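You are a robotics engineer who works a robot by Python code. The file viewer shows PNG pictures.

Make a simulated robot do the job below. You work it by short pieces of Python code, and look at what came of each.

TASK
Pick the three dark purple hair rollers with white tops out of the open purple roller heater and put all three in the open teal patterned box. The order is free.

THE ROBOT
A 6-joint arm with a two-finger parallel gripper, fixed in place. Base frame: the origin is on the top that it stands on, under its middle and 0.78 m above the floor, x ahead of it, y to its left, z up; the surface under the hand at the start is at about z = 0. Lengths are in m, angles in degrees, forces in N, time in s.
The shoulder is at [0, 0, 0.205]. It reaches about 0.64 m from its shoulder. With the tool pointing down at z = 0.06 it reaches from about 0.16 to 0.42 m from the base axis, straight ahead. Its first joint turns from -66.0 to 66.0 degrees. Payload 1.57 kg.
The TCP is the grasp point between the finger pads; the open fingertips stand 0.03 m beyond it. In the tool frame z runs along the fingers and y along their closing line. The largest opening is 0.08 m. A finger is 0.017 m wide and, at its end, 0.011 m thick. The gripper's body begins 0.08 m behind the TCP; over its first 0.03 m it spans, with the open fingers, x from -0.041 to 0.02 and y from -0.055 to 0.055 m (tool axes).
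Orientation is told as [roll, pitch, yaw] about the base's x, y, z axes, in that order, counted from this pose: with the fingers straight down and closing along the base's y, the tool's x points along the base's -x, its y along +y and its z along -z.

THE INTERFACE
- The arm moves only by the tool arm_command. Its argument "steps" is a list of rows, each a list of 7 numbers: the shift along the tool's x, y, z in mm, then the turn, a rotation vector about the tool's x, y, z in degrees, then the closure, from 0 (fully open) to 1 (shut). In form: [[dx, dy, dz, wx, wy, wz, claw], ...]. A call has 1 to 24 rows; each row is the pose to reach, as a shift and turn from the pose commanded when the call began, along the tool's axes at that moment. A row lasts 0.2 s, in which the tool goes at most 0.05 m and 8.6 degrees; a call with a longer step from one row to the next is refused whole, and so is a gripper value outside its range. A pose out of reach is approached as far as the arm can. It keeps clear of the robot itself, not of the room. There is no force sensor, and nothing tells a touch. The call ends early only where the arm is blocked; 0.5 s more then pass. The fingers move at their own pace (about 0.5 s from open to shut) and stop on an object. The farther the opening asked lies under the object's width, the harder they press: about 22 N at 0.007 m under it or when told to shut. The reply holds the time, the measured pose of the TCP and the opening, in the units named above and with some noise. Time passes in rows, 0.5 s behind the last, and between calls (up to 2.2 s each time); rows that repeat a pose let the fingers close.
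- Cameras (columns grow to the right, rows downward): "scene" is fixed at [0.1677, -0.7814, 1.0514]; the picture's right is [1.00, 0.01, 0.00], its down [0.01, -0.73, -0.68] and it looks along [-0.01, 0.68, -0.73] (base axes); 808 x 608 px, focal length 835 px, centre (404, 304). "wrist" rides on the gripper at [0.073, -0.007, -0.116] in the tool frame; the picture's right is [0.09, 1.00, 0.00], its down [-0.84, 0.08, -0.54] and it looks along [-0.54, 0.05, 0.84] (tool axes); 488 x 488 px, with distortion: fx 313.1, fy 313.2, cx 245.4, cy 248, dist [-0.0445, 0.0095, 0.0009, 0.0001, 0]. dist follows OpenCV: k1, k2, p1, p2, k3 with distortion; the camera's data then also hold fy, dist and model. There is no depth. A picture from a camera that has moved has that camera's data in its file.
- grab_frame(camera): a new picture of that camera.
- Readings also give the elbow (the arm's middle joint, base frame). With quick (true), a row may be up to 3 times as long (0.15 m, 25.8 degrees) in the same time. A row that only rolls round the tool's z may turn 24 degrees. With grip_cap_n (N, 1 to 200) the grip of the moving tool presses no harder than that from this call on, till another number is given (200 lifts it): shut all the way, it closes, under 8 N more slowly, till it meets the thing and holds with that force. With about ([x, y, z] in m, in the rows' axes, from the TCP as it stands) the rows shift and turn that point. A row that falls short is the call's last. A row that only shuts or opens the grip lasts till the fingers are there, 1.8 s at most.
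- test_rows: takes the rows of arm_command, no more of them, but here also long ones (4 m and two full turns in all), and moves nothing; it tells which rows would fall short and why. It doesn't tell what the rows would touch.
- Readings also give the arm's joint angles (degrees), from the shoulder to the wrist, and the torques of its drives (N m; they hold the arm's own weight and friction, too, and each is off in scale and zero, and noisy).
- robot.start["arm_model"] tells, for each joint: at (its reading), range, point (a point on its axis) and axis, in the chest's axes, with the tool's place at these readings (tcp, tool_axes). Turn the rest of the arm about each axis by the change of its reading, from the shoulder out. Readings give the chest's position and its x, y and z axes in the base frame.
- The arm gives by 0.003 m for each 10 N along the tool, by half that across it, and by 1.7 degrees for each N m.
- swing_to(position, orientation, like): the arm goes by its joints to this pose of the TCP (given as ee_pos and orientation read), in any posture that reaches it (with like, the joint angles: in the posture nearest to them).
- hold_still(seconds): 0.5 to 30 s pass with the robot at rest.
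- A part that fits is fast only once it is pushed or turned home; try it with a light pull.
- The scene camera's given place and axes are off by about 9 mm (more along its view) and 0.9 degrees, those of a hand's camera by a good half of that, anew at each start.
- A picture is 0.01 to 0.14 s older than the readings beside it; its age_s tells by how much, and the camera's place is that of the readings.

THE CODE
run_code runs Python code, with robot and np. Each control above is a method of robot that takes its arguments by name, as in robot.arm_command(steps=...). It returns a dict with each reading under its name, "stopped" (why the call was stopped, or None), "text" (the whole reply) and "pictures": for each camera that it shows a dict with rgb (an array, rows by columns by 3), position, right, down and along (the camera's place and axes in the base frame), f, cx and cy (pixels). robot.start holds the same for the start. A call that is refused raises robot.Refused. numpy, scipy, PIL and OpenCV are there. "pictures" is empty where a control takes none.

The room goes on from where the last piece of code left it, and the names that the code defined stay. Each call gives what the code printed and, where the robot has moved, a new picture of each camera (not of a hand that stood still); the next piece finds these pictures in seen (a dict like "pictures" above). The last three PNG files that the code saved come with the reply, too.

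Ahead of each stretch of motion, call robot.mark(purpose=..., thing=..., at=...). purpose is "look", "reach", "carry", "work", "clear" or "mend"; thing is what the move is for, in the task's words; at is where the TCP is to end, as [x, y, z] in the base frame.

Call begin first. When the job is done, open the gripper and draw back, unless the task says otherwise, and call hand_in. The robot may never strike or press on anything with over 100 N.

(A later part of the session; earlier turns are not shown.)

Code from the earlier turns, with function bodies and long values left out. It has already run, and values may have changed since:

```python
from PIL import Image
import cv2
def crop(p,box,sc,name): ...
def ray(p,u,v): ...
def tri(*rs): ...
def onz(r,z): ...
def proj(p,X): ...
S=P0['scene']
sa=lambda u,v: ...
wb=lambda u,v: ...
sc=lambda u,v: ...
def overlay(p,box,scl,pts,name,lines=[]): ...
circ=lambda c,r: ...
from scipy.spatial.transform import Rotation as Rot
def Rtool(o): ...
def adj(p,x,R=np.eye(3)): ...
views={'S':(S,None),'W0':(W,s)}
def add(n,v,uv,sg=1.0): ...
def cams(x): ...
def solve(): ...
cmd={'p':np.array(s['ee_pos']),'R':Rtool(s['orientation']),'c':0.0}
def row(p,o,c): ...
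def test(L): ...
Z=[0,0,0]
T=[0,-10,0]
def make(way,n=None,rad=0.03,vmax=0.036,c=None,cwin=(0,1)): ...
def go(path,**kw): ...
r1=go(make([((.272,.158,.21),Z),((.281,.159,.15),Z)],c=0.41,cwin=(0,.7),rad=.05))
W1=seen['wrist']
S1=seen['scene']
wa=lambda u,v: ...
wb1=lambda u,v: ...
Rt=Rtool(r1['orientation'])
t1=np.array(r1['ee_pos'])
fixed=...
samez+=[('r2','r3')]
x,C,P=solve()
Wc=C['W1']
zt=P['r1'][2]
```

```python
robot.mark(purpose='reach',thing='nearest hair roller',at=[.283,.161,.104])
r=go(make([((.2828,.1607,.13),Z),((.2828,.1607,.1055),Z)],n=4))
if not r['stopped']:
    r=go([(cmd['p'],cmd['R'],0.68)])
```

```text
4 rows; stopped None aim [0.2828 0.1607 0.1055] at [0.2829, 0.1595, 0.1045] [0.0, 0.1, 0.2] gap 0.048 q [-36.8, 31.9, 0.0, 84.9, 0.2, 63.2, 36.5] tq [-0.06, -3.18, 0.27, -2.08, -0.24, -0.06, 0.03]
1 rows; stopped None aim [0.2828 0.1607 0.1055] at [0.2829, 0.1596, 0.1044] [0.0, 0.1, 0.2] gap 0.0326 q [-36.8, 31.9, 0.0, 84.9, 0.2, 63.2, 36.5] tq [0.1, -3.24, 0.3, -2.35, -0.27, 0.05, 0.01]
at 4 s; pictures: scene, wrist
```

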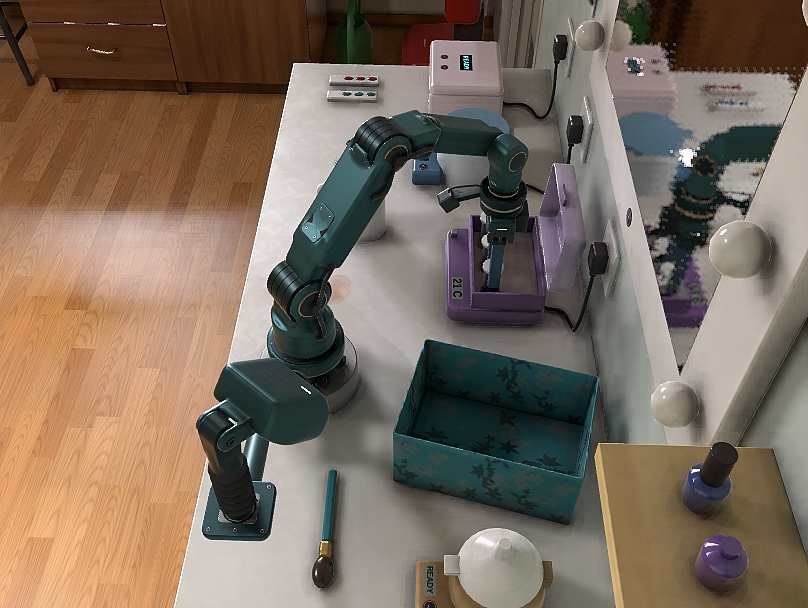

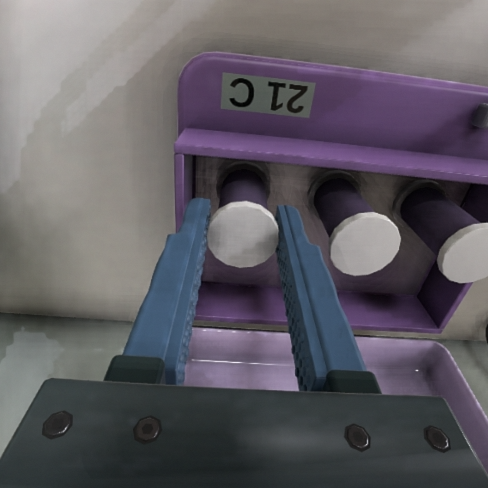

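```python
def wcam(p,r): return adj(p,x[6:12],Rtool(r['orientation']))
W2=seen['wrist'];rg1=r
print('cap',onz(ray(wcam(W2,r),243,236.5),.094),'r2',onz(ray(wcam(W2,r),365.5,245),.094))
robot.mark(purpose='carry',thing='nearest hair roller to the teal box',at=[.222,-.105,.076])
r=go(make([((.2828,.1607,.185),Z),((.264,.07,.218),Z),((.222,-.105,.218),Z),((.222,-.105,.085),Z)],rad=[.03,.04,.045]))
crop(robot.grab_frame(camera='scene')['pictures']['scene'],(390,320,530,480),6,'a.png')
```

```text
cap [0.2835 0.1605 0.094 ] r2 [0.2829 0.2189 0.094 ]
15 rows; stopped None aim [ 0.222 -0.105  0.085] at [0.2223, -0.1054, 0.0837] [0.0, 0.1, 0.2] gap 0.0325 q [15.9, 16.6, 0.0, 117.3, 0.2, 46.2, -16.2] tq [-0.16, -2.05, 0.23, -1.85, -0.23, -0.05, 0.03]
at 8 s; pictures: scene, wrist, a.png
```

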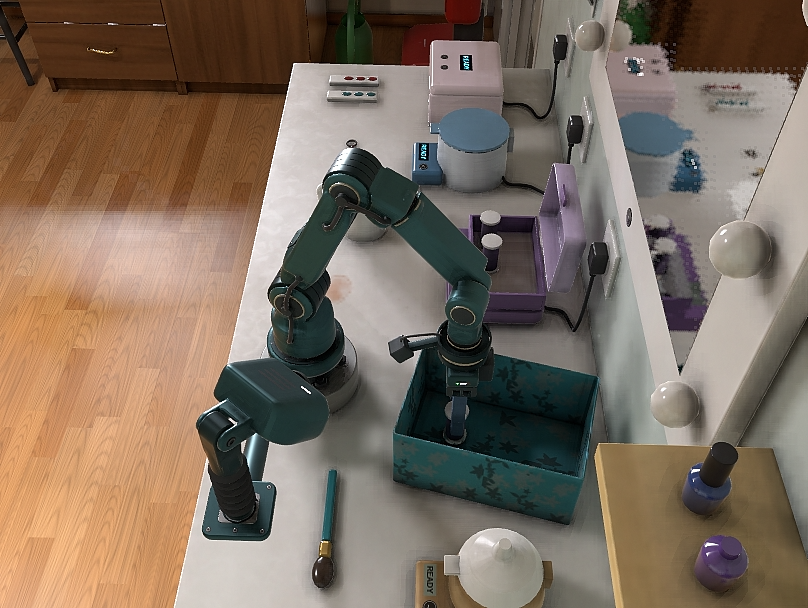

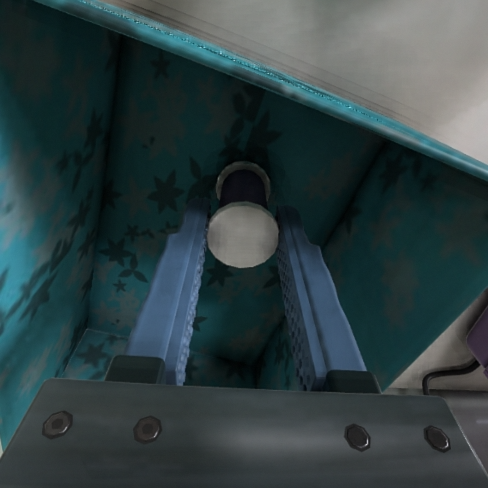

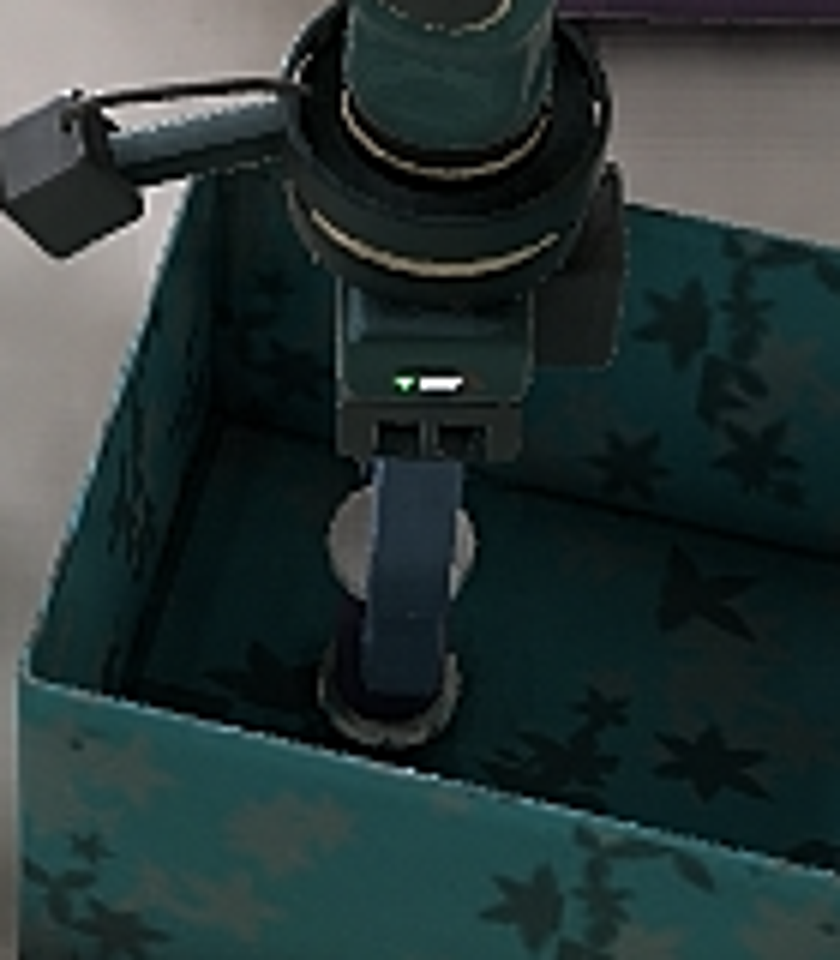

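```python
W3=seen['wrist'];S3=seen['scene'];r3=r
Sc=adj(S3,x[:6]);Wc=wcam(W3,r)
def bright(p,g=2.2):
    q=dict(p);q['rgb']=np.clip(p['rgb'].astype(float)*g,0,255).astype(np.uint8);return q
cx,cy=.2229,-.1045
overlay(bright(Sc),(430,385,490,455),12,[],'a.png',[circ((cx,cy,.0733),.017),circ((cx,cy,.0115),.017)])
overlay(bright(Wc),(190,140,300,280),7,[],'b.png',[circ((cx,cy,.0733),.017),circ((cx,cy,.0145),.017)])
# floor as seen from above by both cameras at z=0.002
def rect(p,z,x0=.14,x1=.34,y0=-.2,y1=0,res=.0005):
    xs=np.arange(x0,x1,res);ys=np.arange(y1,y0,-res)
    G=np.stack(np.meshgrid(xs,ys),-1).reshape(-1,2);G=np.c_[G,np.full(len(G),z)]
    uv=proj(p,G).T.reshape(len(ys),len(xs),2).astype(np.float32)-0.5
    return cv2.remap(p['rgb'],uv[...,0],uv[...,1],cv2.INTER_CUBIC)
a=rect(bright(adj(S,x[:6]),3),.002);b=rect(bright(Wc,3),.002)
Image.fromarray(np.hstack([a,b])).resize((1600,800)).save('c.png')
```

```text
at 8 s; pictures: a.png, b.png, c.png
```

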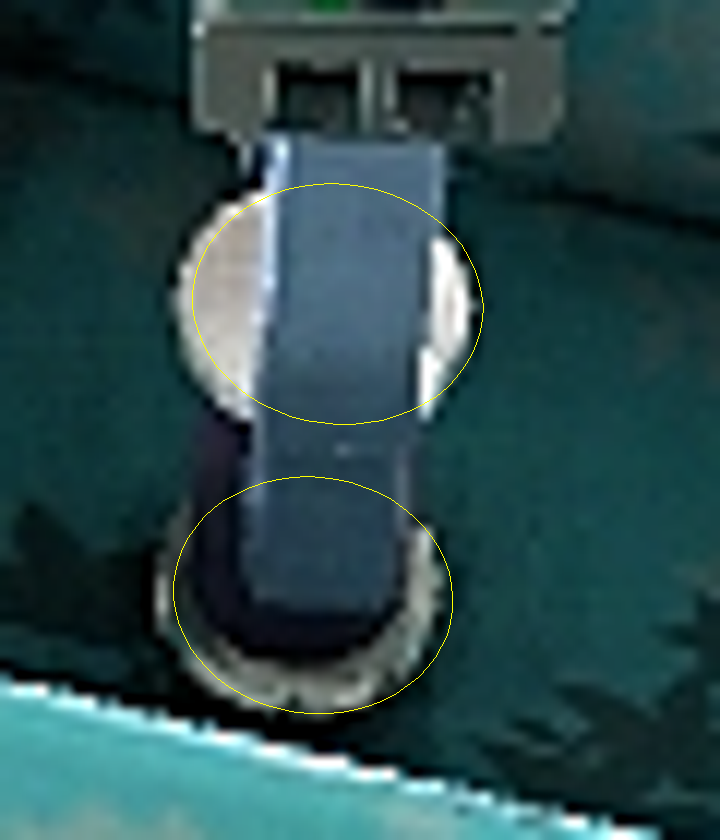

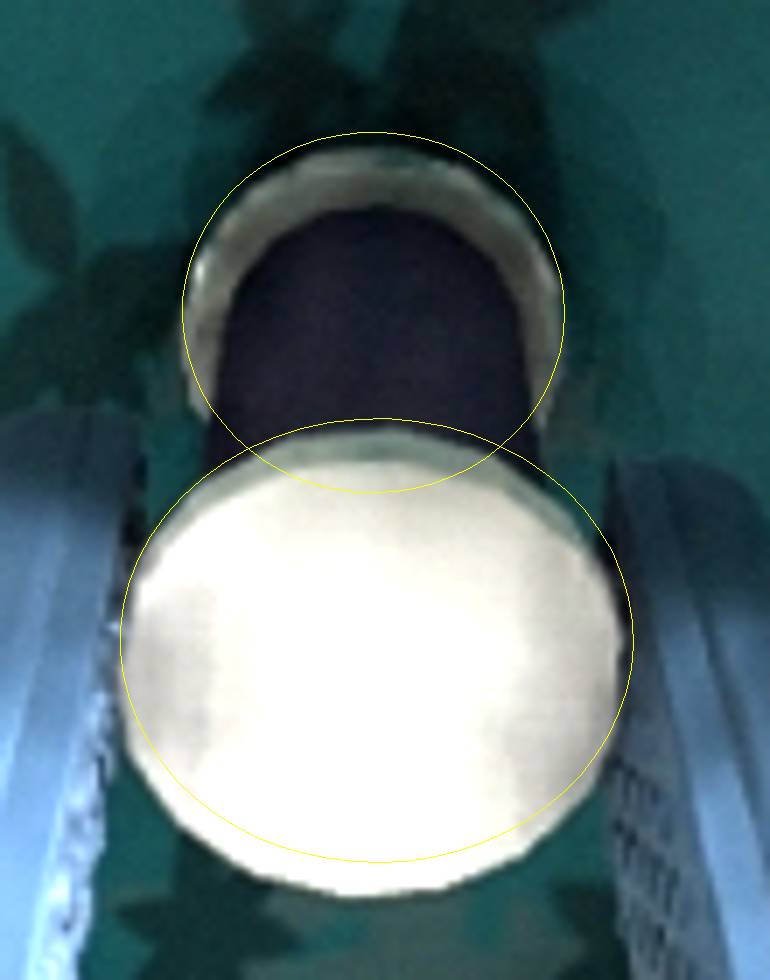

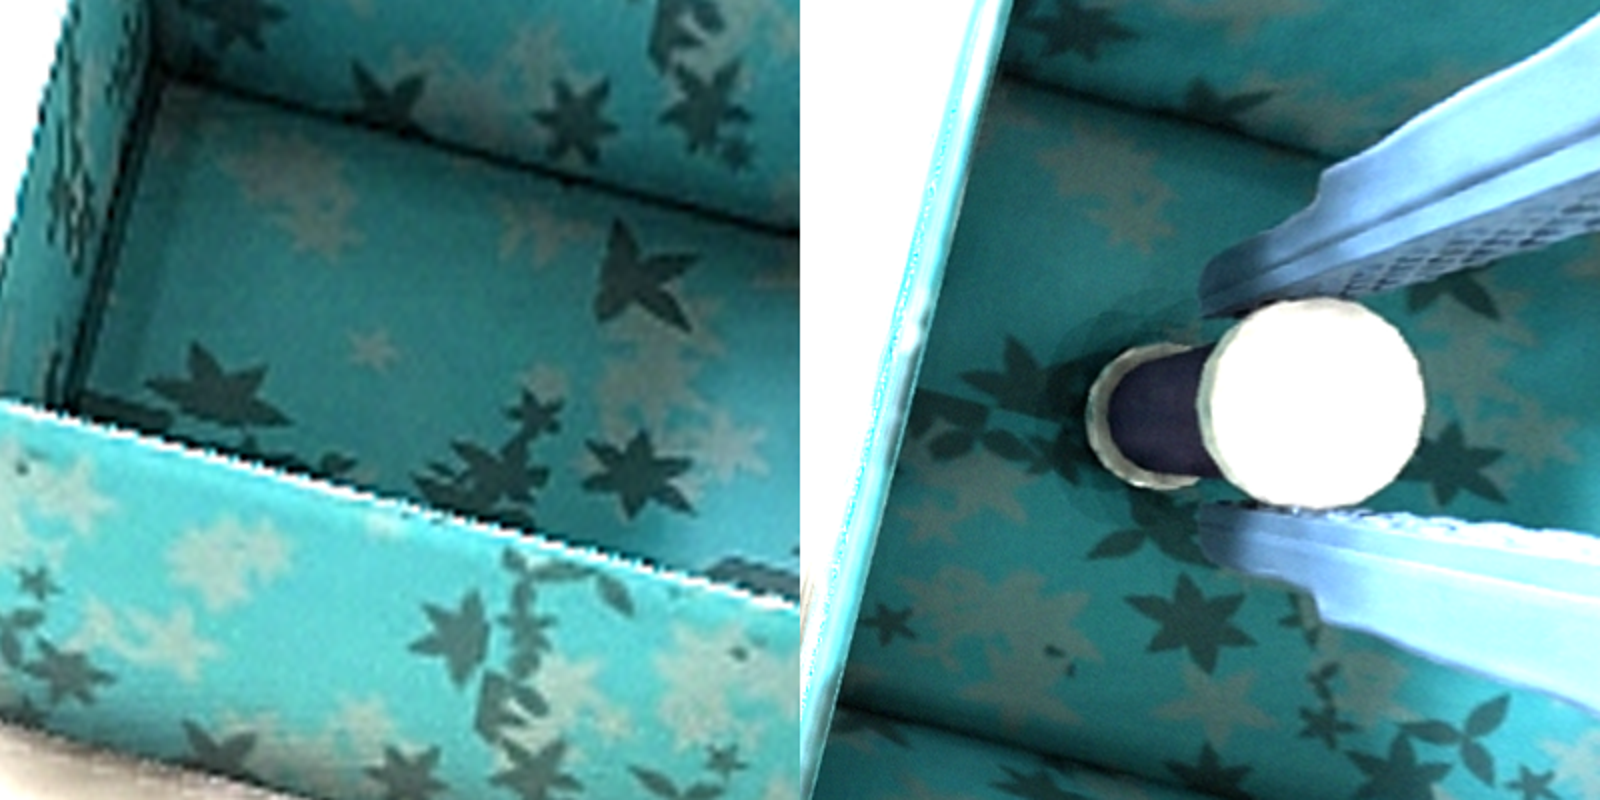

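```python
robot.mark(purpose='carry',thing='nearest hair roller to the teal box',at=[.222,-.105,.074])
r=go([(np.array([.222,-.105,.078]),cmd['R'],cmd['c']),(np.array([.222,-.105,.075]),cmd['R'],cmd['c'])])
robot.mark(purpose='clear',thing='nearest hair roller',at=[.222,-.105,.074])
r=go([(cmd['p'],cmd['R'],0.41)])
if not r['stopped'] and r['finger_gap']>0.044:
    robot.mark(purpose='reach',thing='middle hair roller',at=[.283,.219,.14])
    r=go(make([((.222,-.105,.19),Z),((.262,.06,.19),Z),((.2828,.219,.18),Z),((.2828,.219,.14),Z)],rad=[.04,.04,.035]))
```

```text
2 rows; stopped None aim [ 0.222 -0.105  0.075] at [0.2215, -0.1041, 0.0753] [0.0, 0.1, 0.2] gap 0.0325 q [15.9, 18.2, 0.0, 118.4, 0.2, 43.5, -16.2] tq [0.1, -2.2, 0.2, -1.75, -0.22, -0.03, 0.03]
1 rows; stopped None aim [ 0.222 -0.105  0.075] at [0.2214, -0.1041, 0.0751] [0.0, 0.1, 0.2] gap 0.0466 q [15.9, 18.2, 0.0, 118.5, 0.2, 43.4, -16.2] tq [0.02, -2.35, 0.2, -2.06, -0.19, 0.01, 0.02]
15 rows; stopped None aim [0.2828 0.219  0.14  ] at [0.2823, 0.2202, 0.1402] [0.1, 0.1, 0.2] gap 0.0466 q [-44.3, 39.0, 0.0, 61.7, 0.2, 79.3, 44.1] tq [0.16, -4.12, 0.2, -2.31, -0.25, -0.05, 0.01]
at 13 s; pictures: scene, wrist
```

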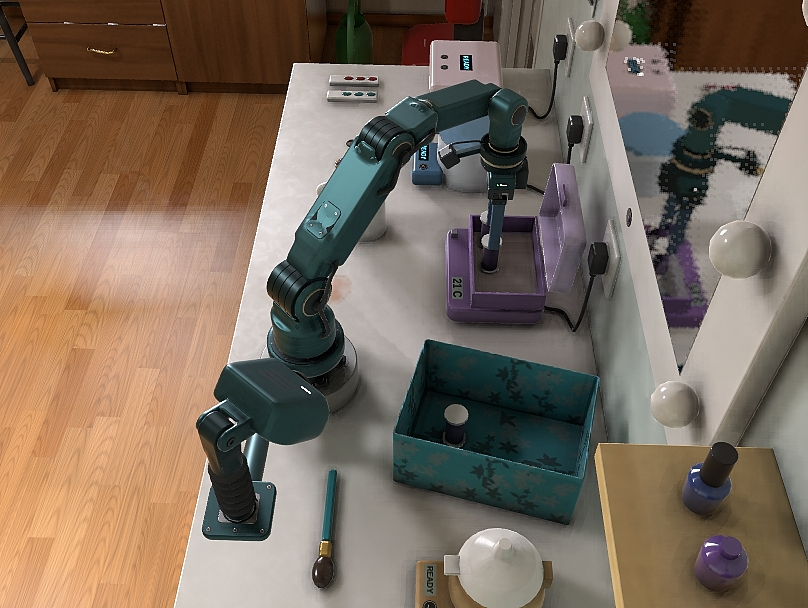

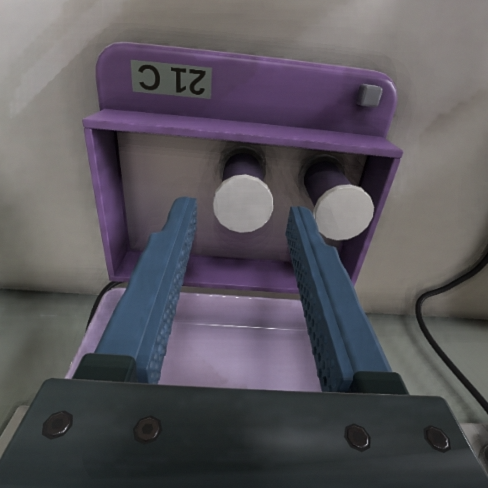

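```python
W4=seen['wrist'];Wc=wcam(W4,r)
c2=onz(ray(Wc,243.7,205),.094);c3=onz(ray(Wc,344.5,213),.094);print(c2,c3)
assert np.linalg.norm(c2[:2]-[.283,.219])<.003
robot.mark(purpose='reach',thing='middle hair roller',at=[.283,.219,.104])
r=go(make([((.2828,.2186,.1052),Z)],n=3))
if not r['stopped']:
    r=go([(cmd['p'],cmd['R'],0.68)])
```

```text
[0.2826 0.2192 0.094 ] [0.2822 0.2774 0.094 ]
3 rows; stopped None aim [0.2828 0.2186 0.1052] at [0.2832, 0.219, 0.1045] [0.0, 0.1, 0.2] gap 0.0466 q [-44.2, 40.6, 0.0, 69.3, 0.2, 70.1, 44.0] tq [0.05, -3.75, 0.27, -2.22, -0.26, -0.05, 0.01]
1 rows; stopped None aim [0.2828 0.2186 0.1052] at [0.2832, 0.219, 0.1044] [0.1, 0.1, 0.2] gap 0.0329 q [-44.2, 40.6, 0.0, 69.3, 0.2, 70.1, 44.0] tq [-0.03, -3.81, 0.23, -2.48, -0.27, 0.02, 0.03]
at 14 s; pictures: scene, wrist
```

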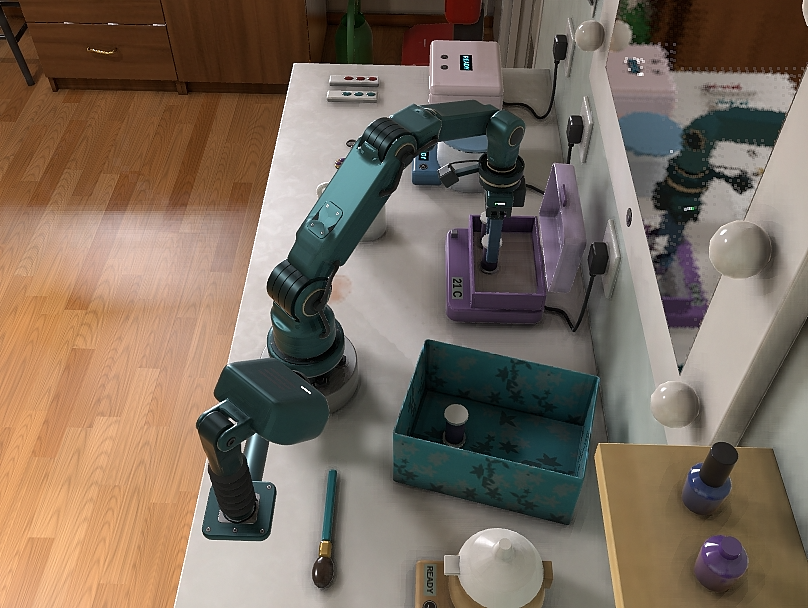

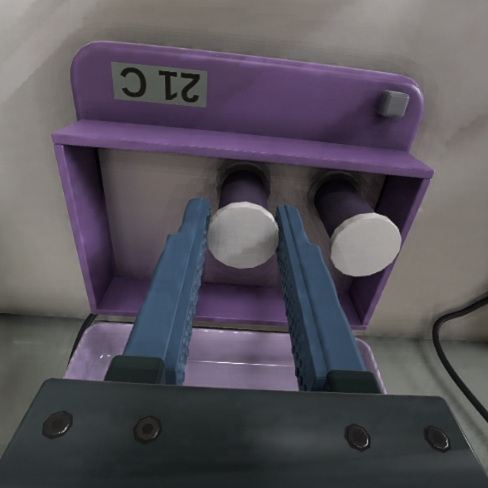

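```python
robot.mark(purpose='carry',thing='middle hair roller to the teal box',at=[.278,-.119,.075])
pa=make([((.2828,.2186,.18),Z),((.28,.09,.218),Z),((.278,-.119,.218),Z),((.278,-.119,.079),Z)],rad=[.035,.04,.045])
pa.append((np.array([.278,-.119,.0757]),pa[-1][1],pa[-1][2]))
print(robot.test_rows(steps=[row(*q) for q in pa])['text'])
r=go(pa)
```

```text
every row is in reach
18 rows; stopped None aim [ 0.278  -0.119   0.0757] at [0.2776, -0.1185, 0.0759] [0.1, 0.0, 0.2] gap 0.0257 q [15.6, 29.7, 0.0, 98.3, 0.2, 52.0, -15.9] tq [0.15, -2.76, 0.21, -1.97, -0.22, -0.05, 0.03]
at 19 s; pictures: scene, wrist
```

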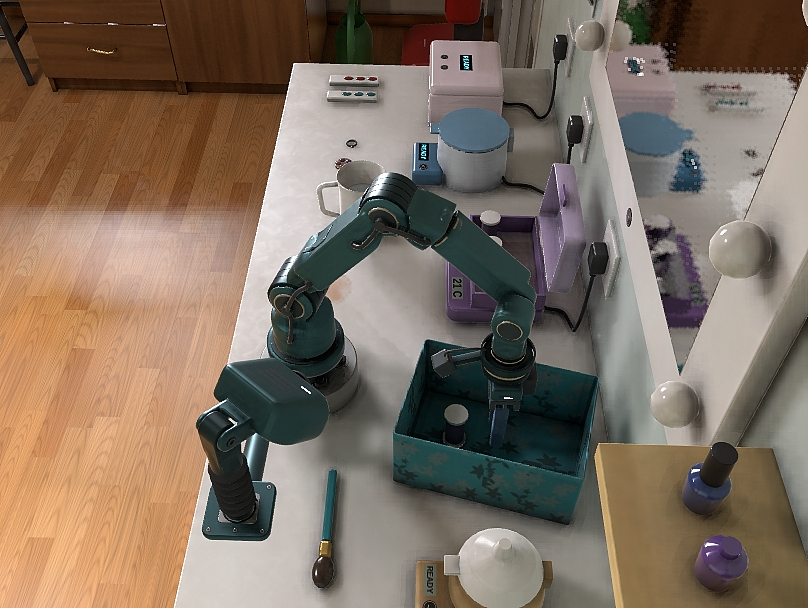

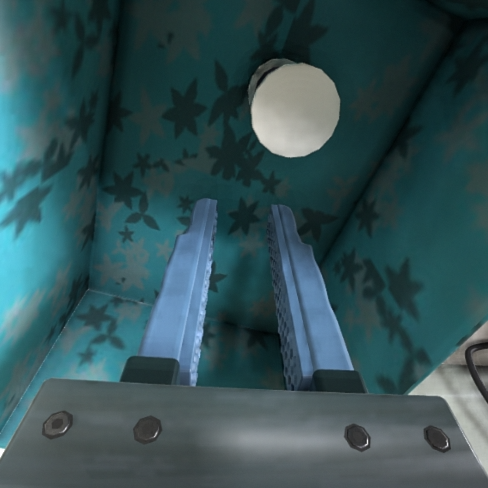

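```python
S5=robot.grab_frame(camera='scene')['pictures']['scene']
crop(S5,(440,180,600,330),6,'a.png')
crop(S,(440,180,600,330),6,'b.png')
crop(S5,(630,190,720,340),6,'c.png')
```

```text
at 19 s; pictures: a.png, b.png, c.png
```

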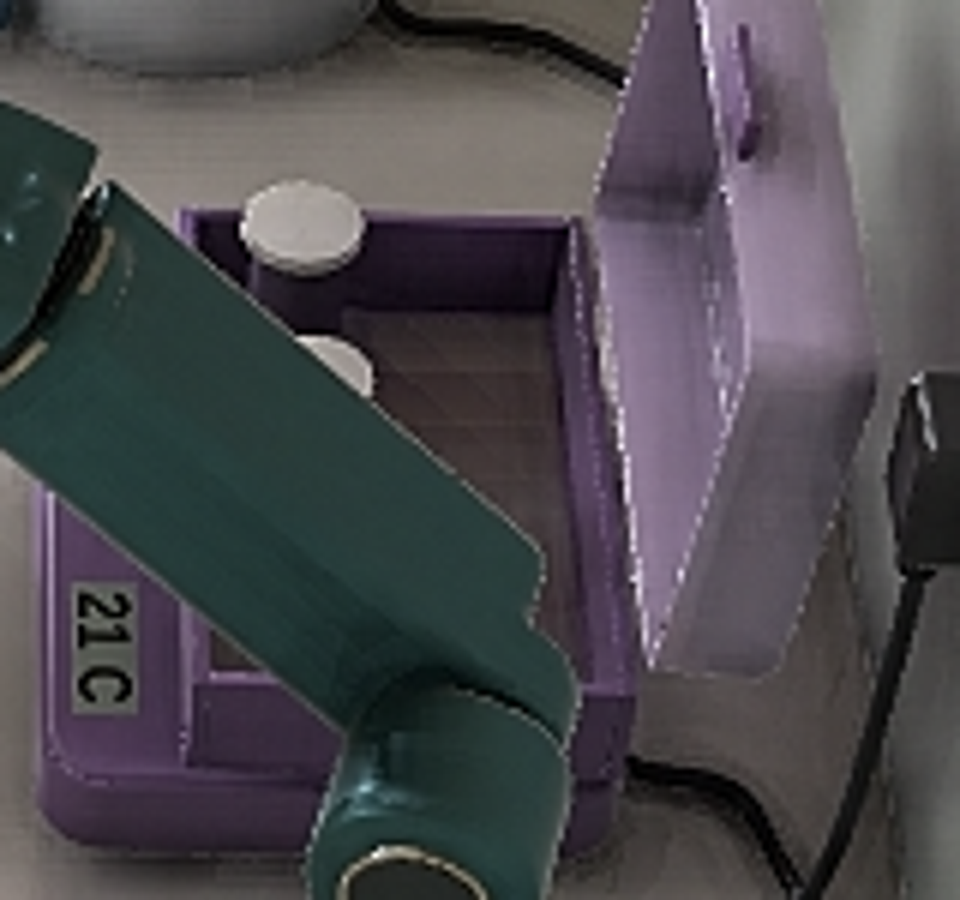

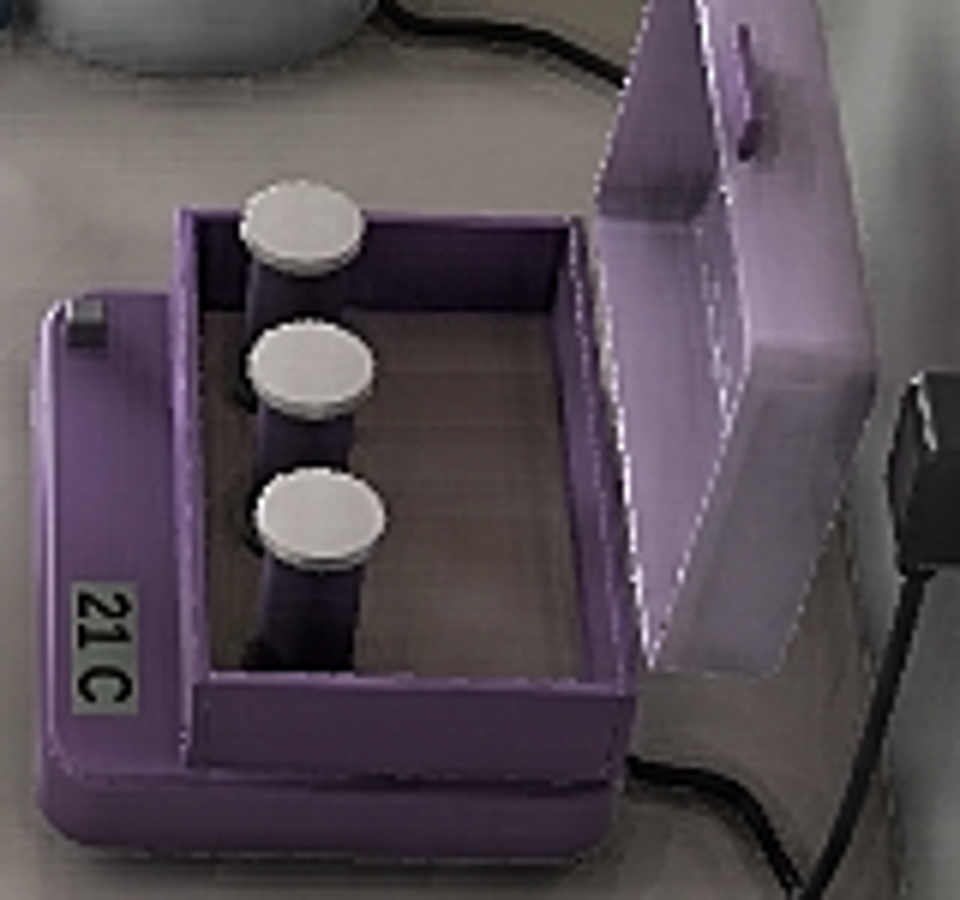

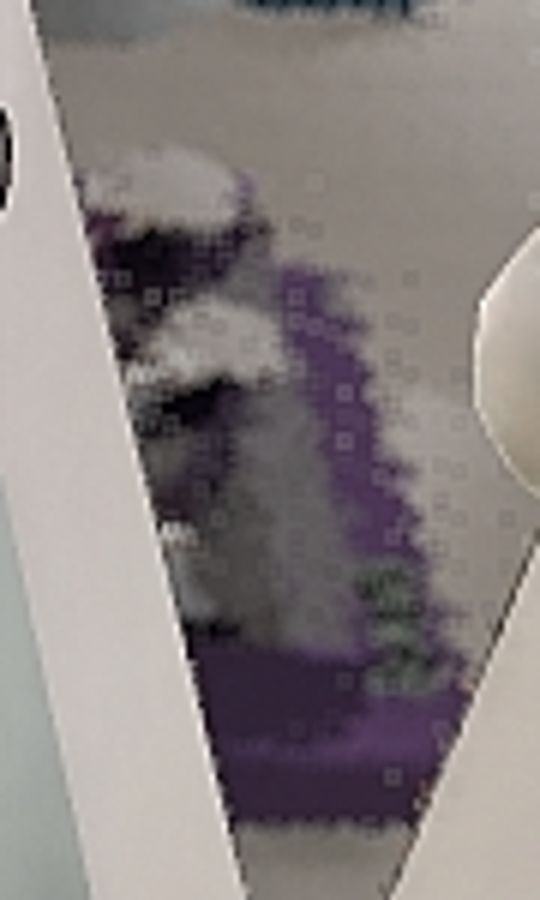

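```python
robot.mark(purpose='mend',thing='middle hair roller',at=[.283,.213,.14])
r=go(make([((.278,-.119,.19),Z),((.28,.06,.19),Z),((.2828,.2128,.18),Z),((.2828,.2128,.14),Z)],rad=[.04,.04,.035],c=0.40,cwin=(.3,.7)))
W6=seen['wrist']
```

```text
15 rows; stopped None aim [0.2828 0.2128 0.14  ] at [0.2813, 0.2138, 0.1396] [0.1, -0.2, 0.1] gap 0.0485 q [-43.8, 37.3, 0.0, 64.7, 0.0, 77.8, 43.6] tq [0.05, -3.55, 0.24, -2.3, -0.22, -0.06, -0.02]
at 22 s; pictures: scene, wrist
```

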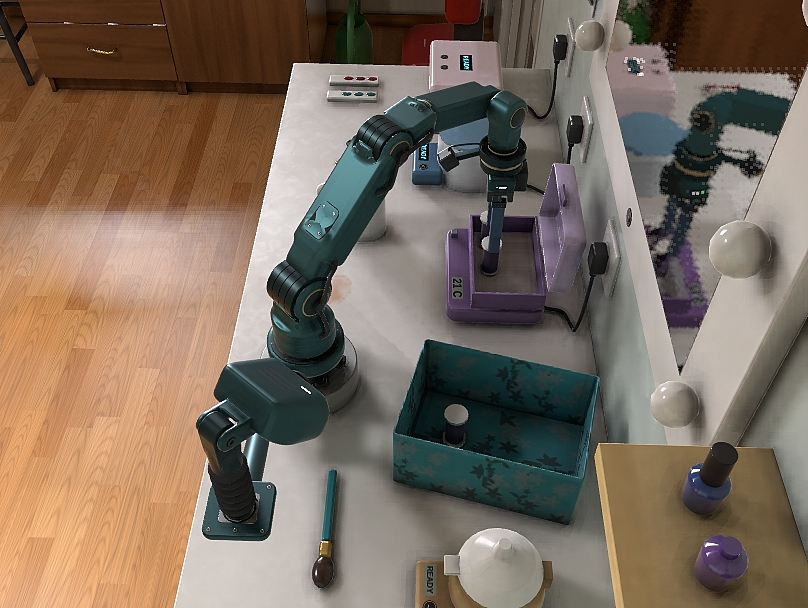

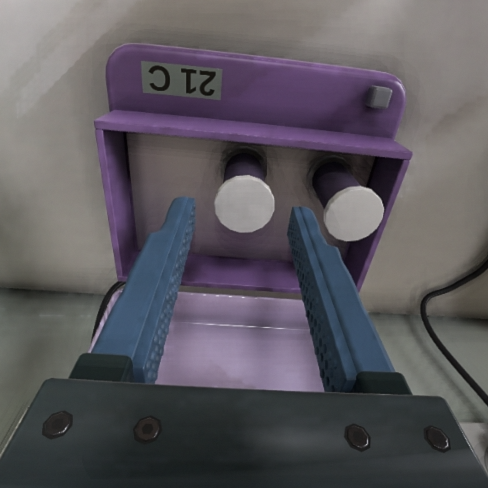

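```python
Wc=wcam(W6,r)
c2=onz(ray(Wc,245,205.5),.094);c3=onz(ray(Wc,354,214.5),.094);print(c2,c3)
robot.mark(purpose='mend',thing='middle hair roller',at=[.2825,.2135,.088])
r=go(make([((.283,.2128,.0885),Z)],n=4))
if not r['stopped']:
    r=go([(cmd['p'],cmd['R'],1.0)])
    zg2=r['ee_pos'][2]
    if r['finger_gap']>.028:
        robot.mark(purpose='carry',thing='middle hair roller to the teal box',at=[.283,.2128,.145])
        r=go(make([((.283,.2128,.145),Z)],n=4))
```

```text
[ 0.2481 -0.122   0.094 ] [ 0.2479 -0.0843  0.094 ]
4 rows; stopped None aim [0.283  0.2128 0.0885] at [0.2818, 0.2133, 0.0884] [0.2, -0.2, 0.1] gap 0.0485 q [-43.7, 40.7, 0.0, 74.1, 0.0, 65.0, 43.4] tq [0.06, -3.62, 0.2, -2.14, -0.27, -0.06, 0.02]
1 rows; stopped None aim [0.283  0.2128 0.0885] at [0.2818, 0.2133, 0.0882] [0.1, -0.2, 0.1] gap 0.0326 q [-43.7, 40.7, 0.0, 74.1, 0.0, 65.0, 43.5] tq [-0.05, -3.79, 0.28, -2.65, -0.24, -0.03, 0.02]
4 rows; stopped None aim [0.283  0.2128 0.145 ] at [0.2831, 0.2118, 0.1439] [0.2, -0.2, 0.1] gap 0.0326 q [-43.5, 37.2, 0.0, 63.5, 0.0, 78.9, 43.3] tq [0.03, -4.19, 0.26, -2.8, -0.27, 0.07, 0.02]
at 26 s; pictures: scene, wrist
```

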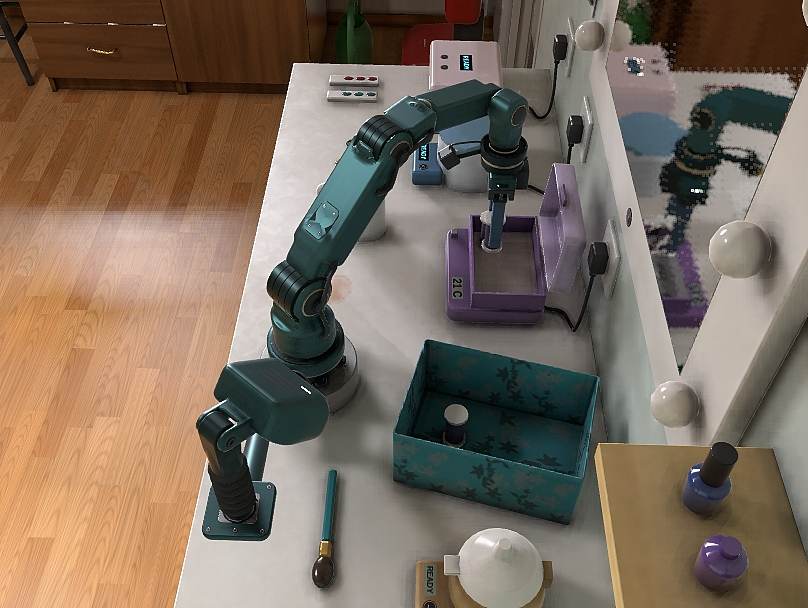

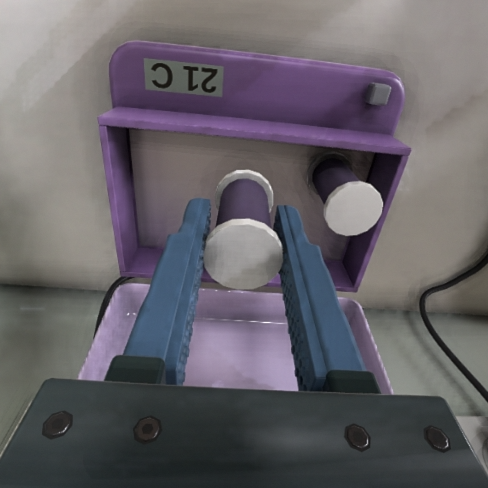

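```python
W7=seen['wrist'];Wc=wcam(W7,r)
ztop=r['ee_pos'][2]+(.094-zg2)
print('cap',ztop,onz(ray(Wc,243.5,257),ztop),'width',np.linalg.norm(onz(ray(Wc,204,253),ztop)-onz(ray(Wc,283,259),ztop)),'r3',onz(ray(Wc,354.5,209.5),.094))
zp=.0755-(.1044-zg2);print(zp)
robot.mark(purpose='carry',thing='middle hair roller to the teal box',at=[.278,-.119,zp])
pa=make([((.282,.19,.19),Z),((.28,.09,.205),Z),((.278,-.119,.205),Z),((.278,-.119,zp+.004),Z)],rad=[.03,.04,.045],vmax=.032)
pa.append((np.array([.278,-.119,zp]),pa[-1][1],pa[-1][2]))
t=robot.test_rows(steps=[row(*q) for q in pa])['text'];print(t)
assert 'every row' in t
r=go(pa)
```

```text
cap 0.1497 [0.2832 0.211  0.1497] width 0.03340014970026333 r3 [0.2825 0.2763 0.094 ]
0.05929999999999999
every row is in reach
19 rows; stopped None aim [ 0.278  -0.119   0.0593] at [0.2772, -0.1182, 0.0596] [0.2, -0.2, 0.1] gap 0.0326 q [15.6, 31.9, 0.0, 100.3, 0.3, 47.7, -16.0] tq [0.14, -3.01, 0.16, -1.94, -0.22, -0.05, 0.02]
at 30 s; pictures: scene, wrist
```

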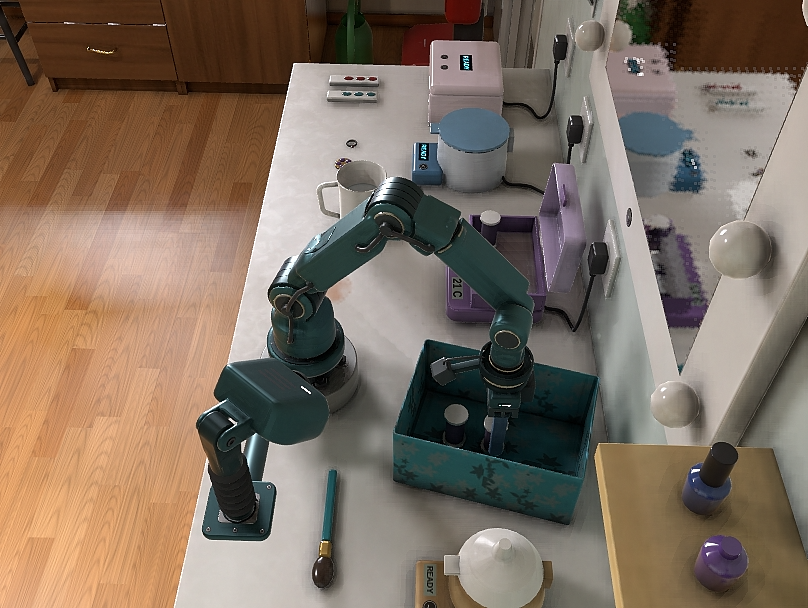

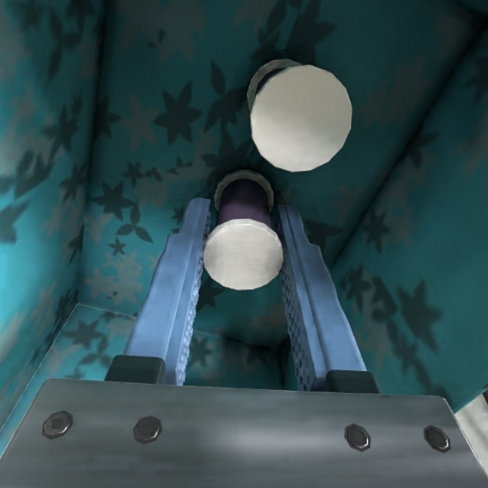

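```python
robot.mark(purpose='clear',thing='middle hair roller',at=[.278,-.119,.0593])
r=go([(cmd['p'],cmd['R'],0.40)])
assert not r['stopped'] and r['finger_gap']>0.044
robot.mark(purpose='reach',thing='farthest hair roller',at=[.281,.2765,.14])
pa=make([((.278,-.119,.19),Z),((.279,.08,.19),[0,-6,0]),((.281,.2762,.175),T),((.281,.2762,.14),T)],rad=[.04,.04,.04])
t=robot.test_rows(steps=[row(*q) for q in pa])['text'];print(t)
assert 'every row' in t
r=go(pa)
```

```text
1 rows; stopped None aim [ 0.278  -0.119   0.0593] at [0.2772, -0.1182, 0.0595] [0.2, -0.2, 0.1] gap 0.0479 q [15.6, 31.9, 0.0, 100.3, 0.3, 47.7, -16.0] tq [0.1, -3.2, 0.19, -2.15, -0.2, 0.0, 0.01]
every row is in reach
17 rows; stopped None aim [0.281  0.2762 0.14  ] at [0.2812, 0.276, 0.1393] [-0.1, -9.9, 0.0] gap 0.0479 q [-54.8, 42.9, 0.0, 57.1, -8.5, 74.4, 56.7] tq [0.1, -4.41, 0.26, -2.42, -0.32, -0.09, 0.03]
at 34 s; pictures: scene, wrist
```

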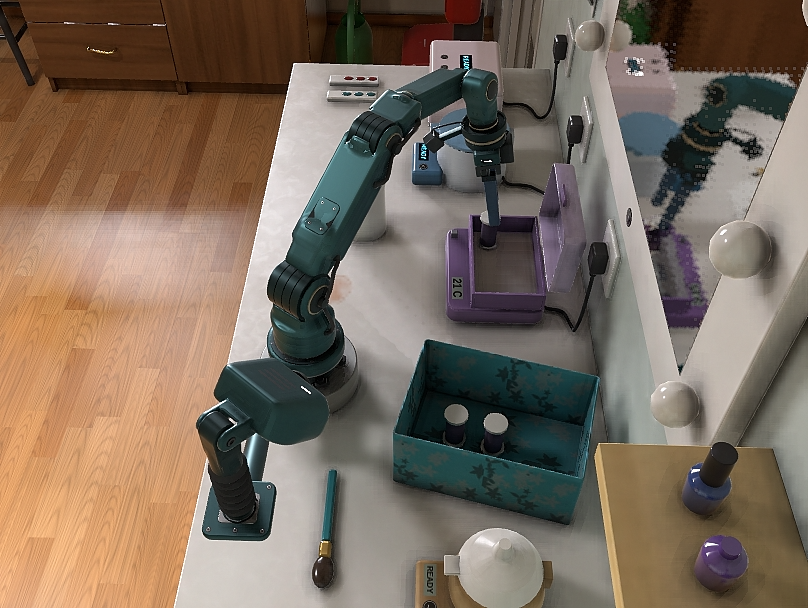

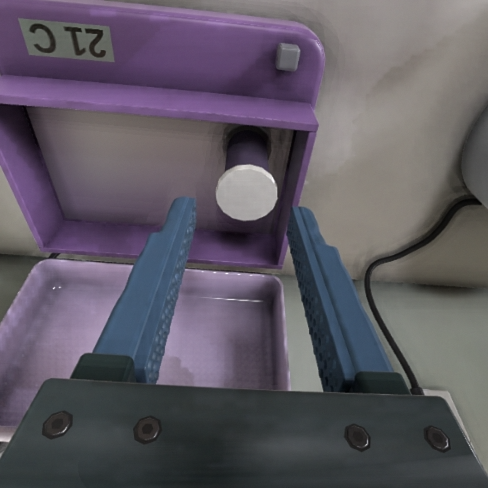

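```python
Wc=wcam(seen['wrist'],r)
c3=onz(ray(Wc,247,194.5),.094);print(c3,'wall inner',onz(ray(Wc,310,133),.0687))
assert np.linalg.norm(c3[:2]-[.283,.2765])<.003
robot.mark(purpose='reach',thing='farthest hair roller',at=[.281,.2765,.1035])
r=go(make([((.281,.2765,.1042),T)],n=3))
if not r['stopped']:
    r=go([(cmd['p'],cmd['R'],1.0)])
    zg3=r['ee_pos'][2]
    if r['finger_gap']>.028:
        robot.mark(purpose='carry',thing='farthest hair roller to the teal box',at=[.281,.2745,.16])
        r=go(make([((.281,.2745,.16),T)],n=4))
```

```text
[0.2833 0.2779 0.094 ] wall inner [0.2558 0.3104 0.0687]
3 rows; stopped None aim [0.281  0.2765 0.1042] at [0.2809, 0.2765, 0.1035] [0.0, -10.0, 0.0] gap 0.0479 q [-54.9, 44.1, 0.0, 65.6, -9.0, 64.8, 58.4] tq [-0.02, -3.79, 0.24, -2.23, -0.32, -0.11, 0.04]
1 rows; stopped None aim [0.281  0.2765 0.1042] at [0.2809, 0.2766, 0.1035] [0.0, -10.0, 0.0] gap 0.0326 q [-54.9, 44.1, 0.0, 65.7, -9.0, 64.8, 58.4] tq [0.12, -4.01, 0.24, -2.64, -0.32, -0.04, 0.01]
4 rows; stopped None aim [0.281  0.2745 0.16  ] at [0.2804, 0.2754, 0.1595] [0.0, -9.9, 0.0] gap 0.0326 q [-54.7, 42.3, 0.0, 52.4, -8.2, 79.6, 55.8] tq [0.03, -3.86, 0.23, -3.0, -0.43, -0.01, -0.01]
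at 37 s; pictures: scene, wrist
```

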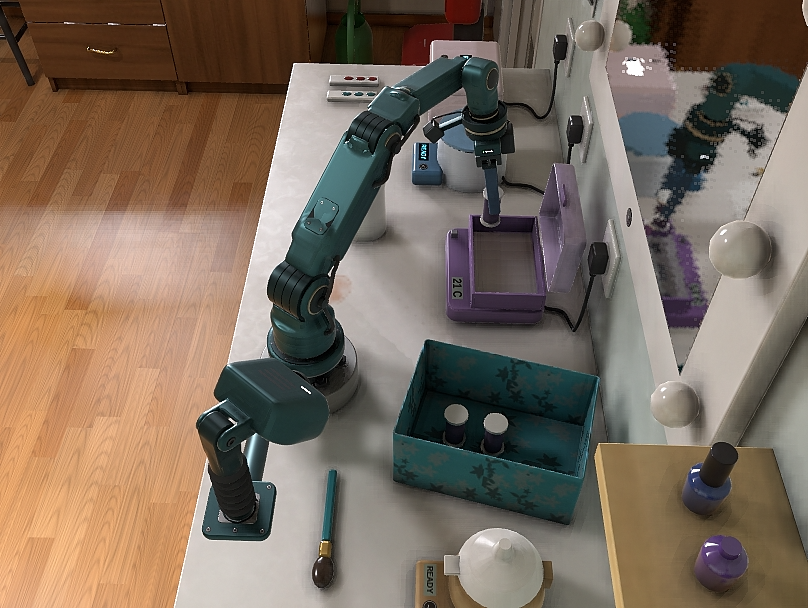

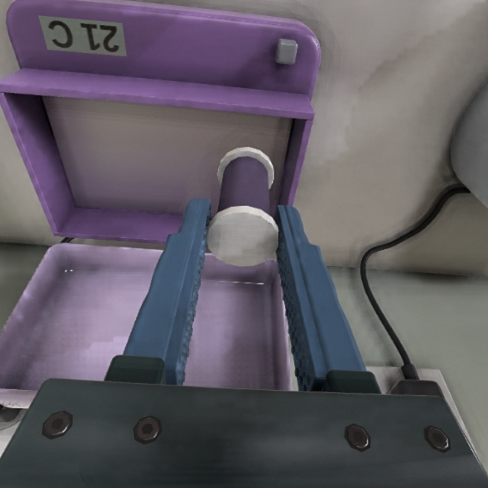

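```python
Wc=wcam(seen['wrist'],r);ztop=r['ee_pos'][2]+(.094-zg3)
print('cap',onz(ray(Wc,243,238),ztop),'foot',onz(ray(Wc,246,175),ztop-.059))
zp=.0755-(.1044-zg3)
robot.mark(purpose='carry',thing='farthest hair roller to the teal box',at=[.331,-.133,zp])
pa=make([((.281,.23,.195),T),((.29,.09,.218),T),((.331,-.133,.218),T),((.331,-.133,zp+.004),T)],rad=[.03,.05,.045],vmax=.033)
pa.append((np.array([.331,-.133,zp]),pa[-1][1],pa[-1][2]))
t=robot.test_rows(steps=[row(*q) for q in pa])['text'];print(t,len(pa))
assert 'every row' in t
r=go(pa)
```

```text
cap [0.2829 0.275  0.15  ] foot [0.2842 0.2761 0.091 ]
every row is in reach 20
20 rows; stopped None aim [ 0.331  -0.133   0.0746] at [0.3303, -0.1319, 0.0747] [0.0, -10.0, 0.0] gap 0.0326 q [17.1, 34.8, 0.0, 89.7, 4.1, 45.9, -19.7] tq [0.04, -3.3, 0.3, -2.5, -0.22, -0.11, 0.01]
at 42 s; pictures: scene, wrist
```

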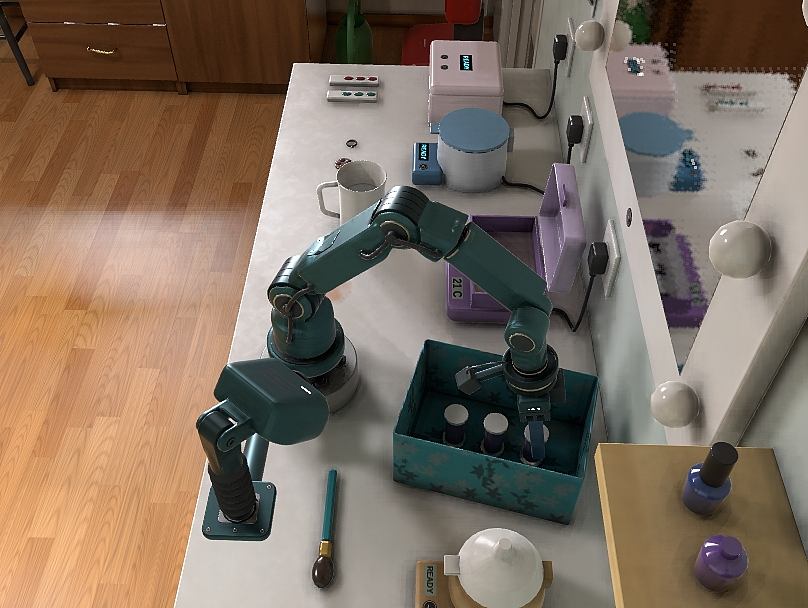

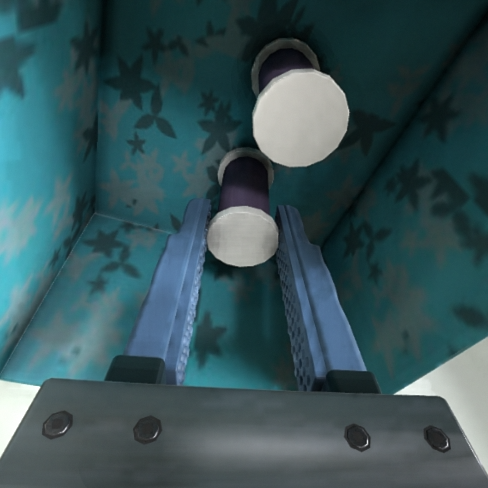

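```python
robot.mark(purpose='clear',thing='farthest hair roller',at=[.27,-.09,.25])
r=go([(cmd['p'],cmd['R'],0.40)])
assert not r['stopped'] and r['finger_gap']>0.044
pa=make([((.331,-.133,.17),T),((.27,-.09,.25),T)],rad=.04,c=0.0,cwin=(.4,.9))
t=robot.test_rows(steps=[row(*q) for q in pa])['text'];print(t)
assert 'every row' in t
r=go(pa)
Sf=robot.grab_frame(camera='scene')['pictures']['scene']
crop(bright(Sf,1.5),(380,320,620,540),4,'a.png')
Image.fromarray(np.clip(np.abs(Sf['rgb'].astype(int)-S['rgb'].astype(int))*3,0,255).astype(np.uint8)).save('b.png')
```

```text
1 rows; stopped None aim [ 0.331  -0.133   0.0746] at [0.3304, -0.1319, 0.0748] [0.0, -10.0, 0.0] gap 0.0477 q [17.1, 34.9, 0.0, 89.7, 4.1, 46.0, -19.7] tq [0.03, -3.66, 0.29, -2.23, -0.19, -0.1, 0.0]
every row is in reach
8 rows; stopped None aim [ 0.27 -0.09  0.25] at [0.2694, -0.0895, 0.249] [0.0, -10.1, 0.0] gap 0.0774 q [11.6, 7.8, 0.0, 78.9, 1.9, 83.3, -11.7] tq [0.04, -2.47, 0.23, -2.82, -0.2, -0.04, 0.02]
at 45 s; pictures: scene, wrist, a.png, b.png
```

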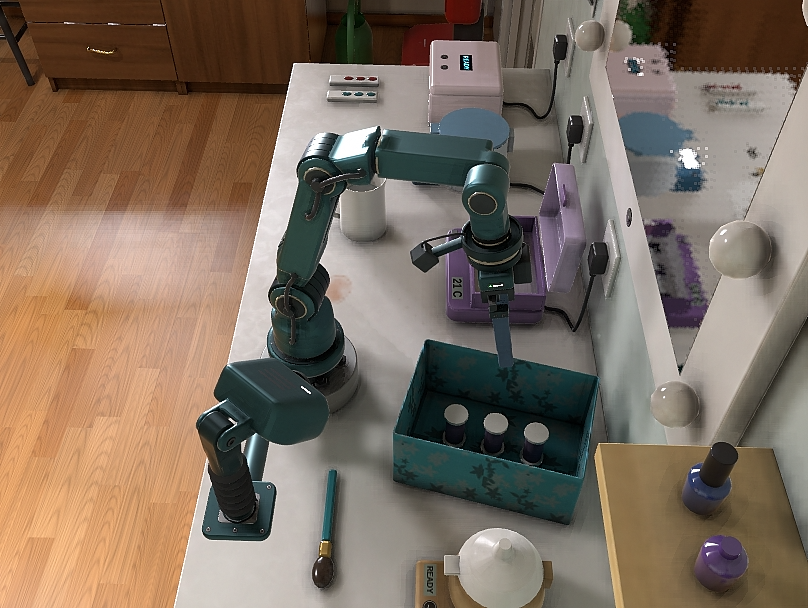

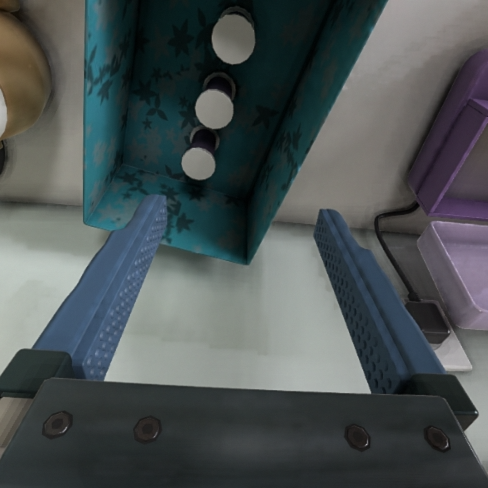

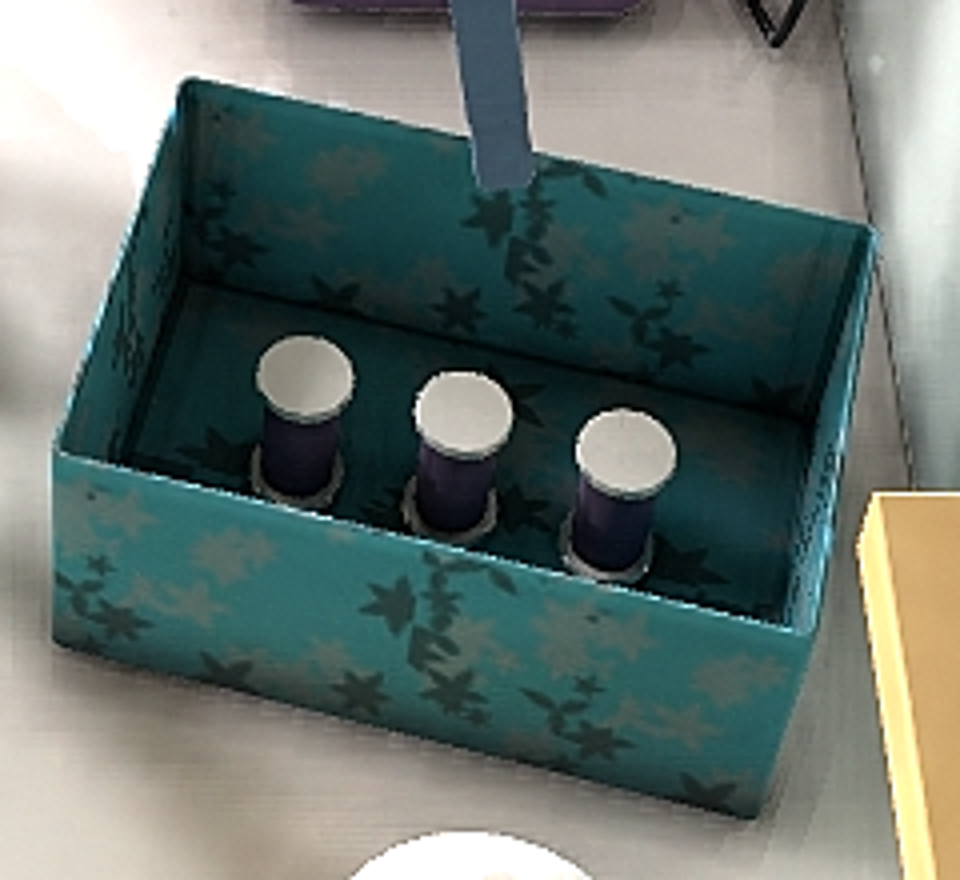

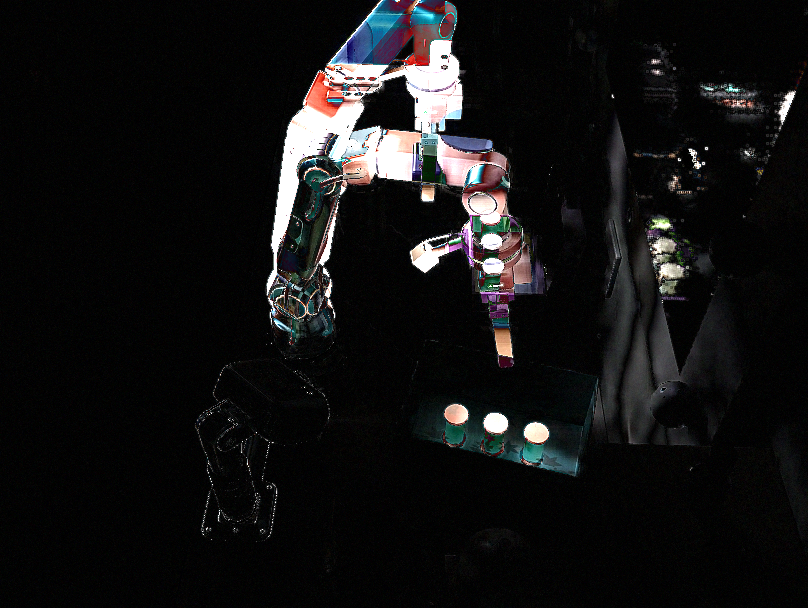

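Request:
hand_in()

```text
Handed in.
```

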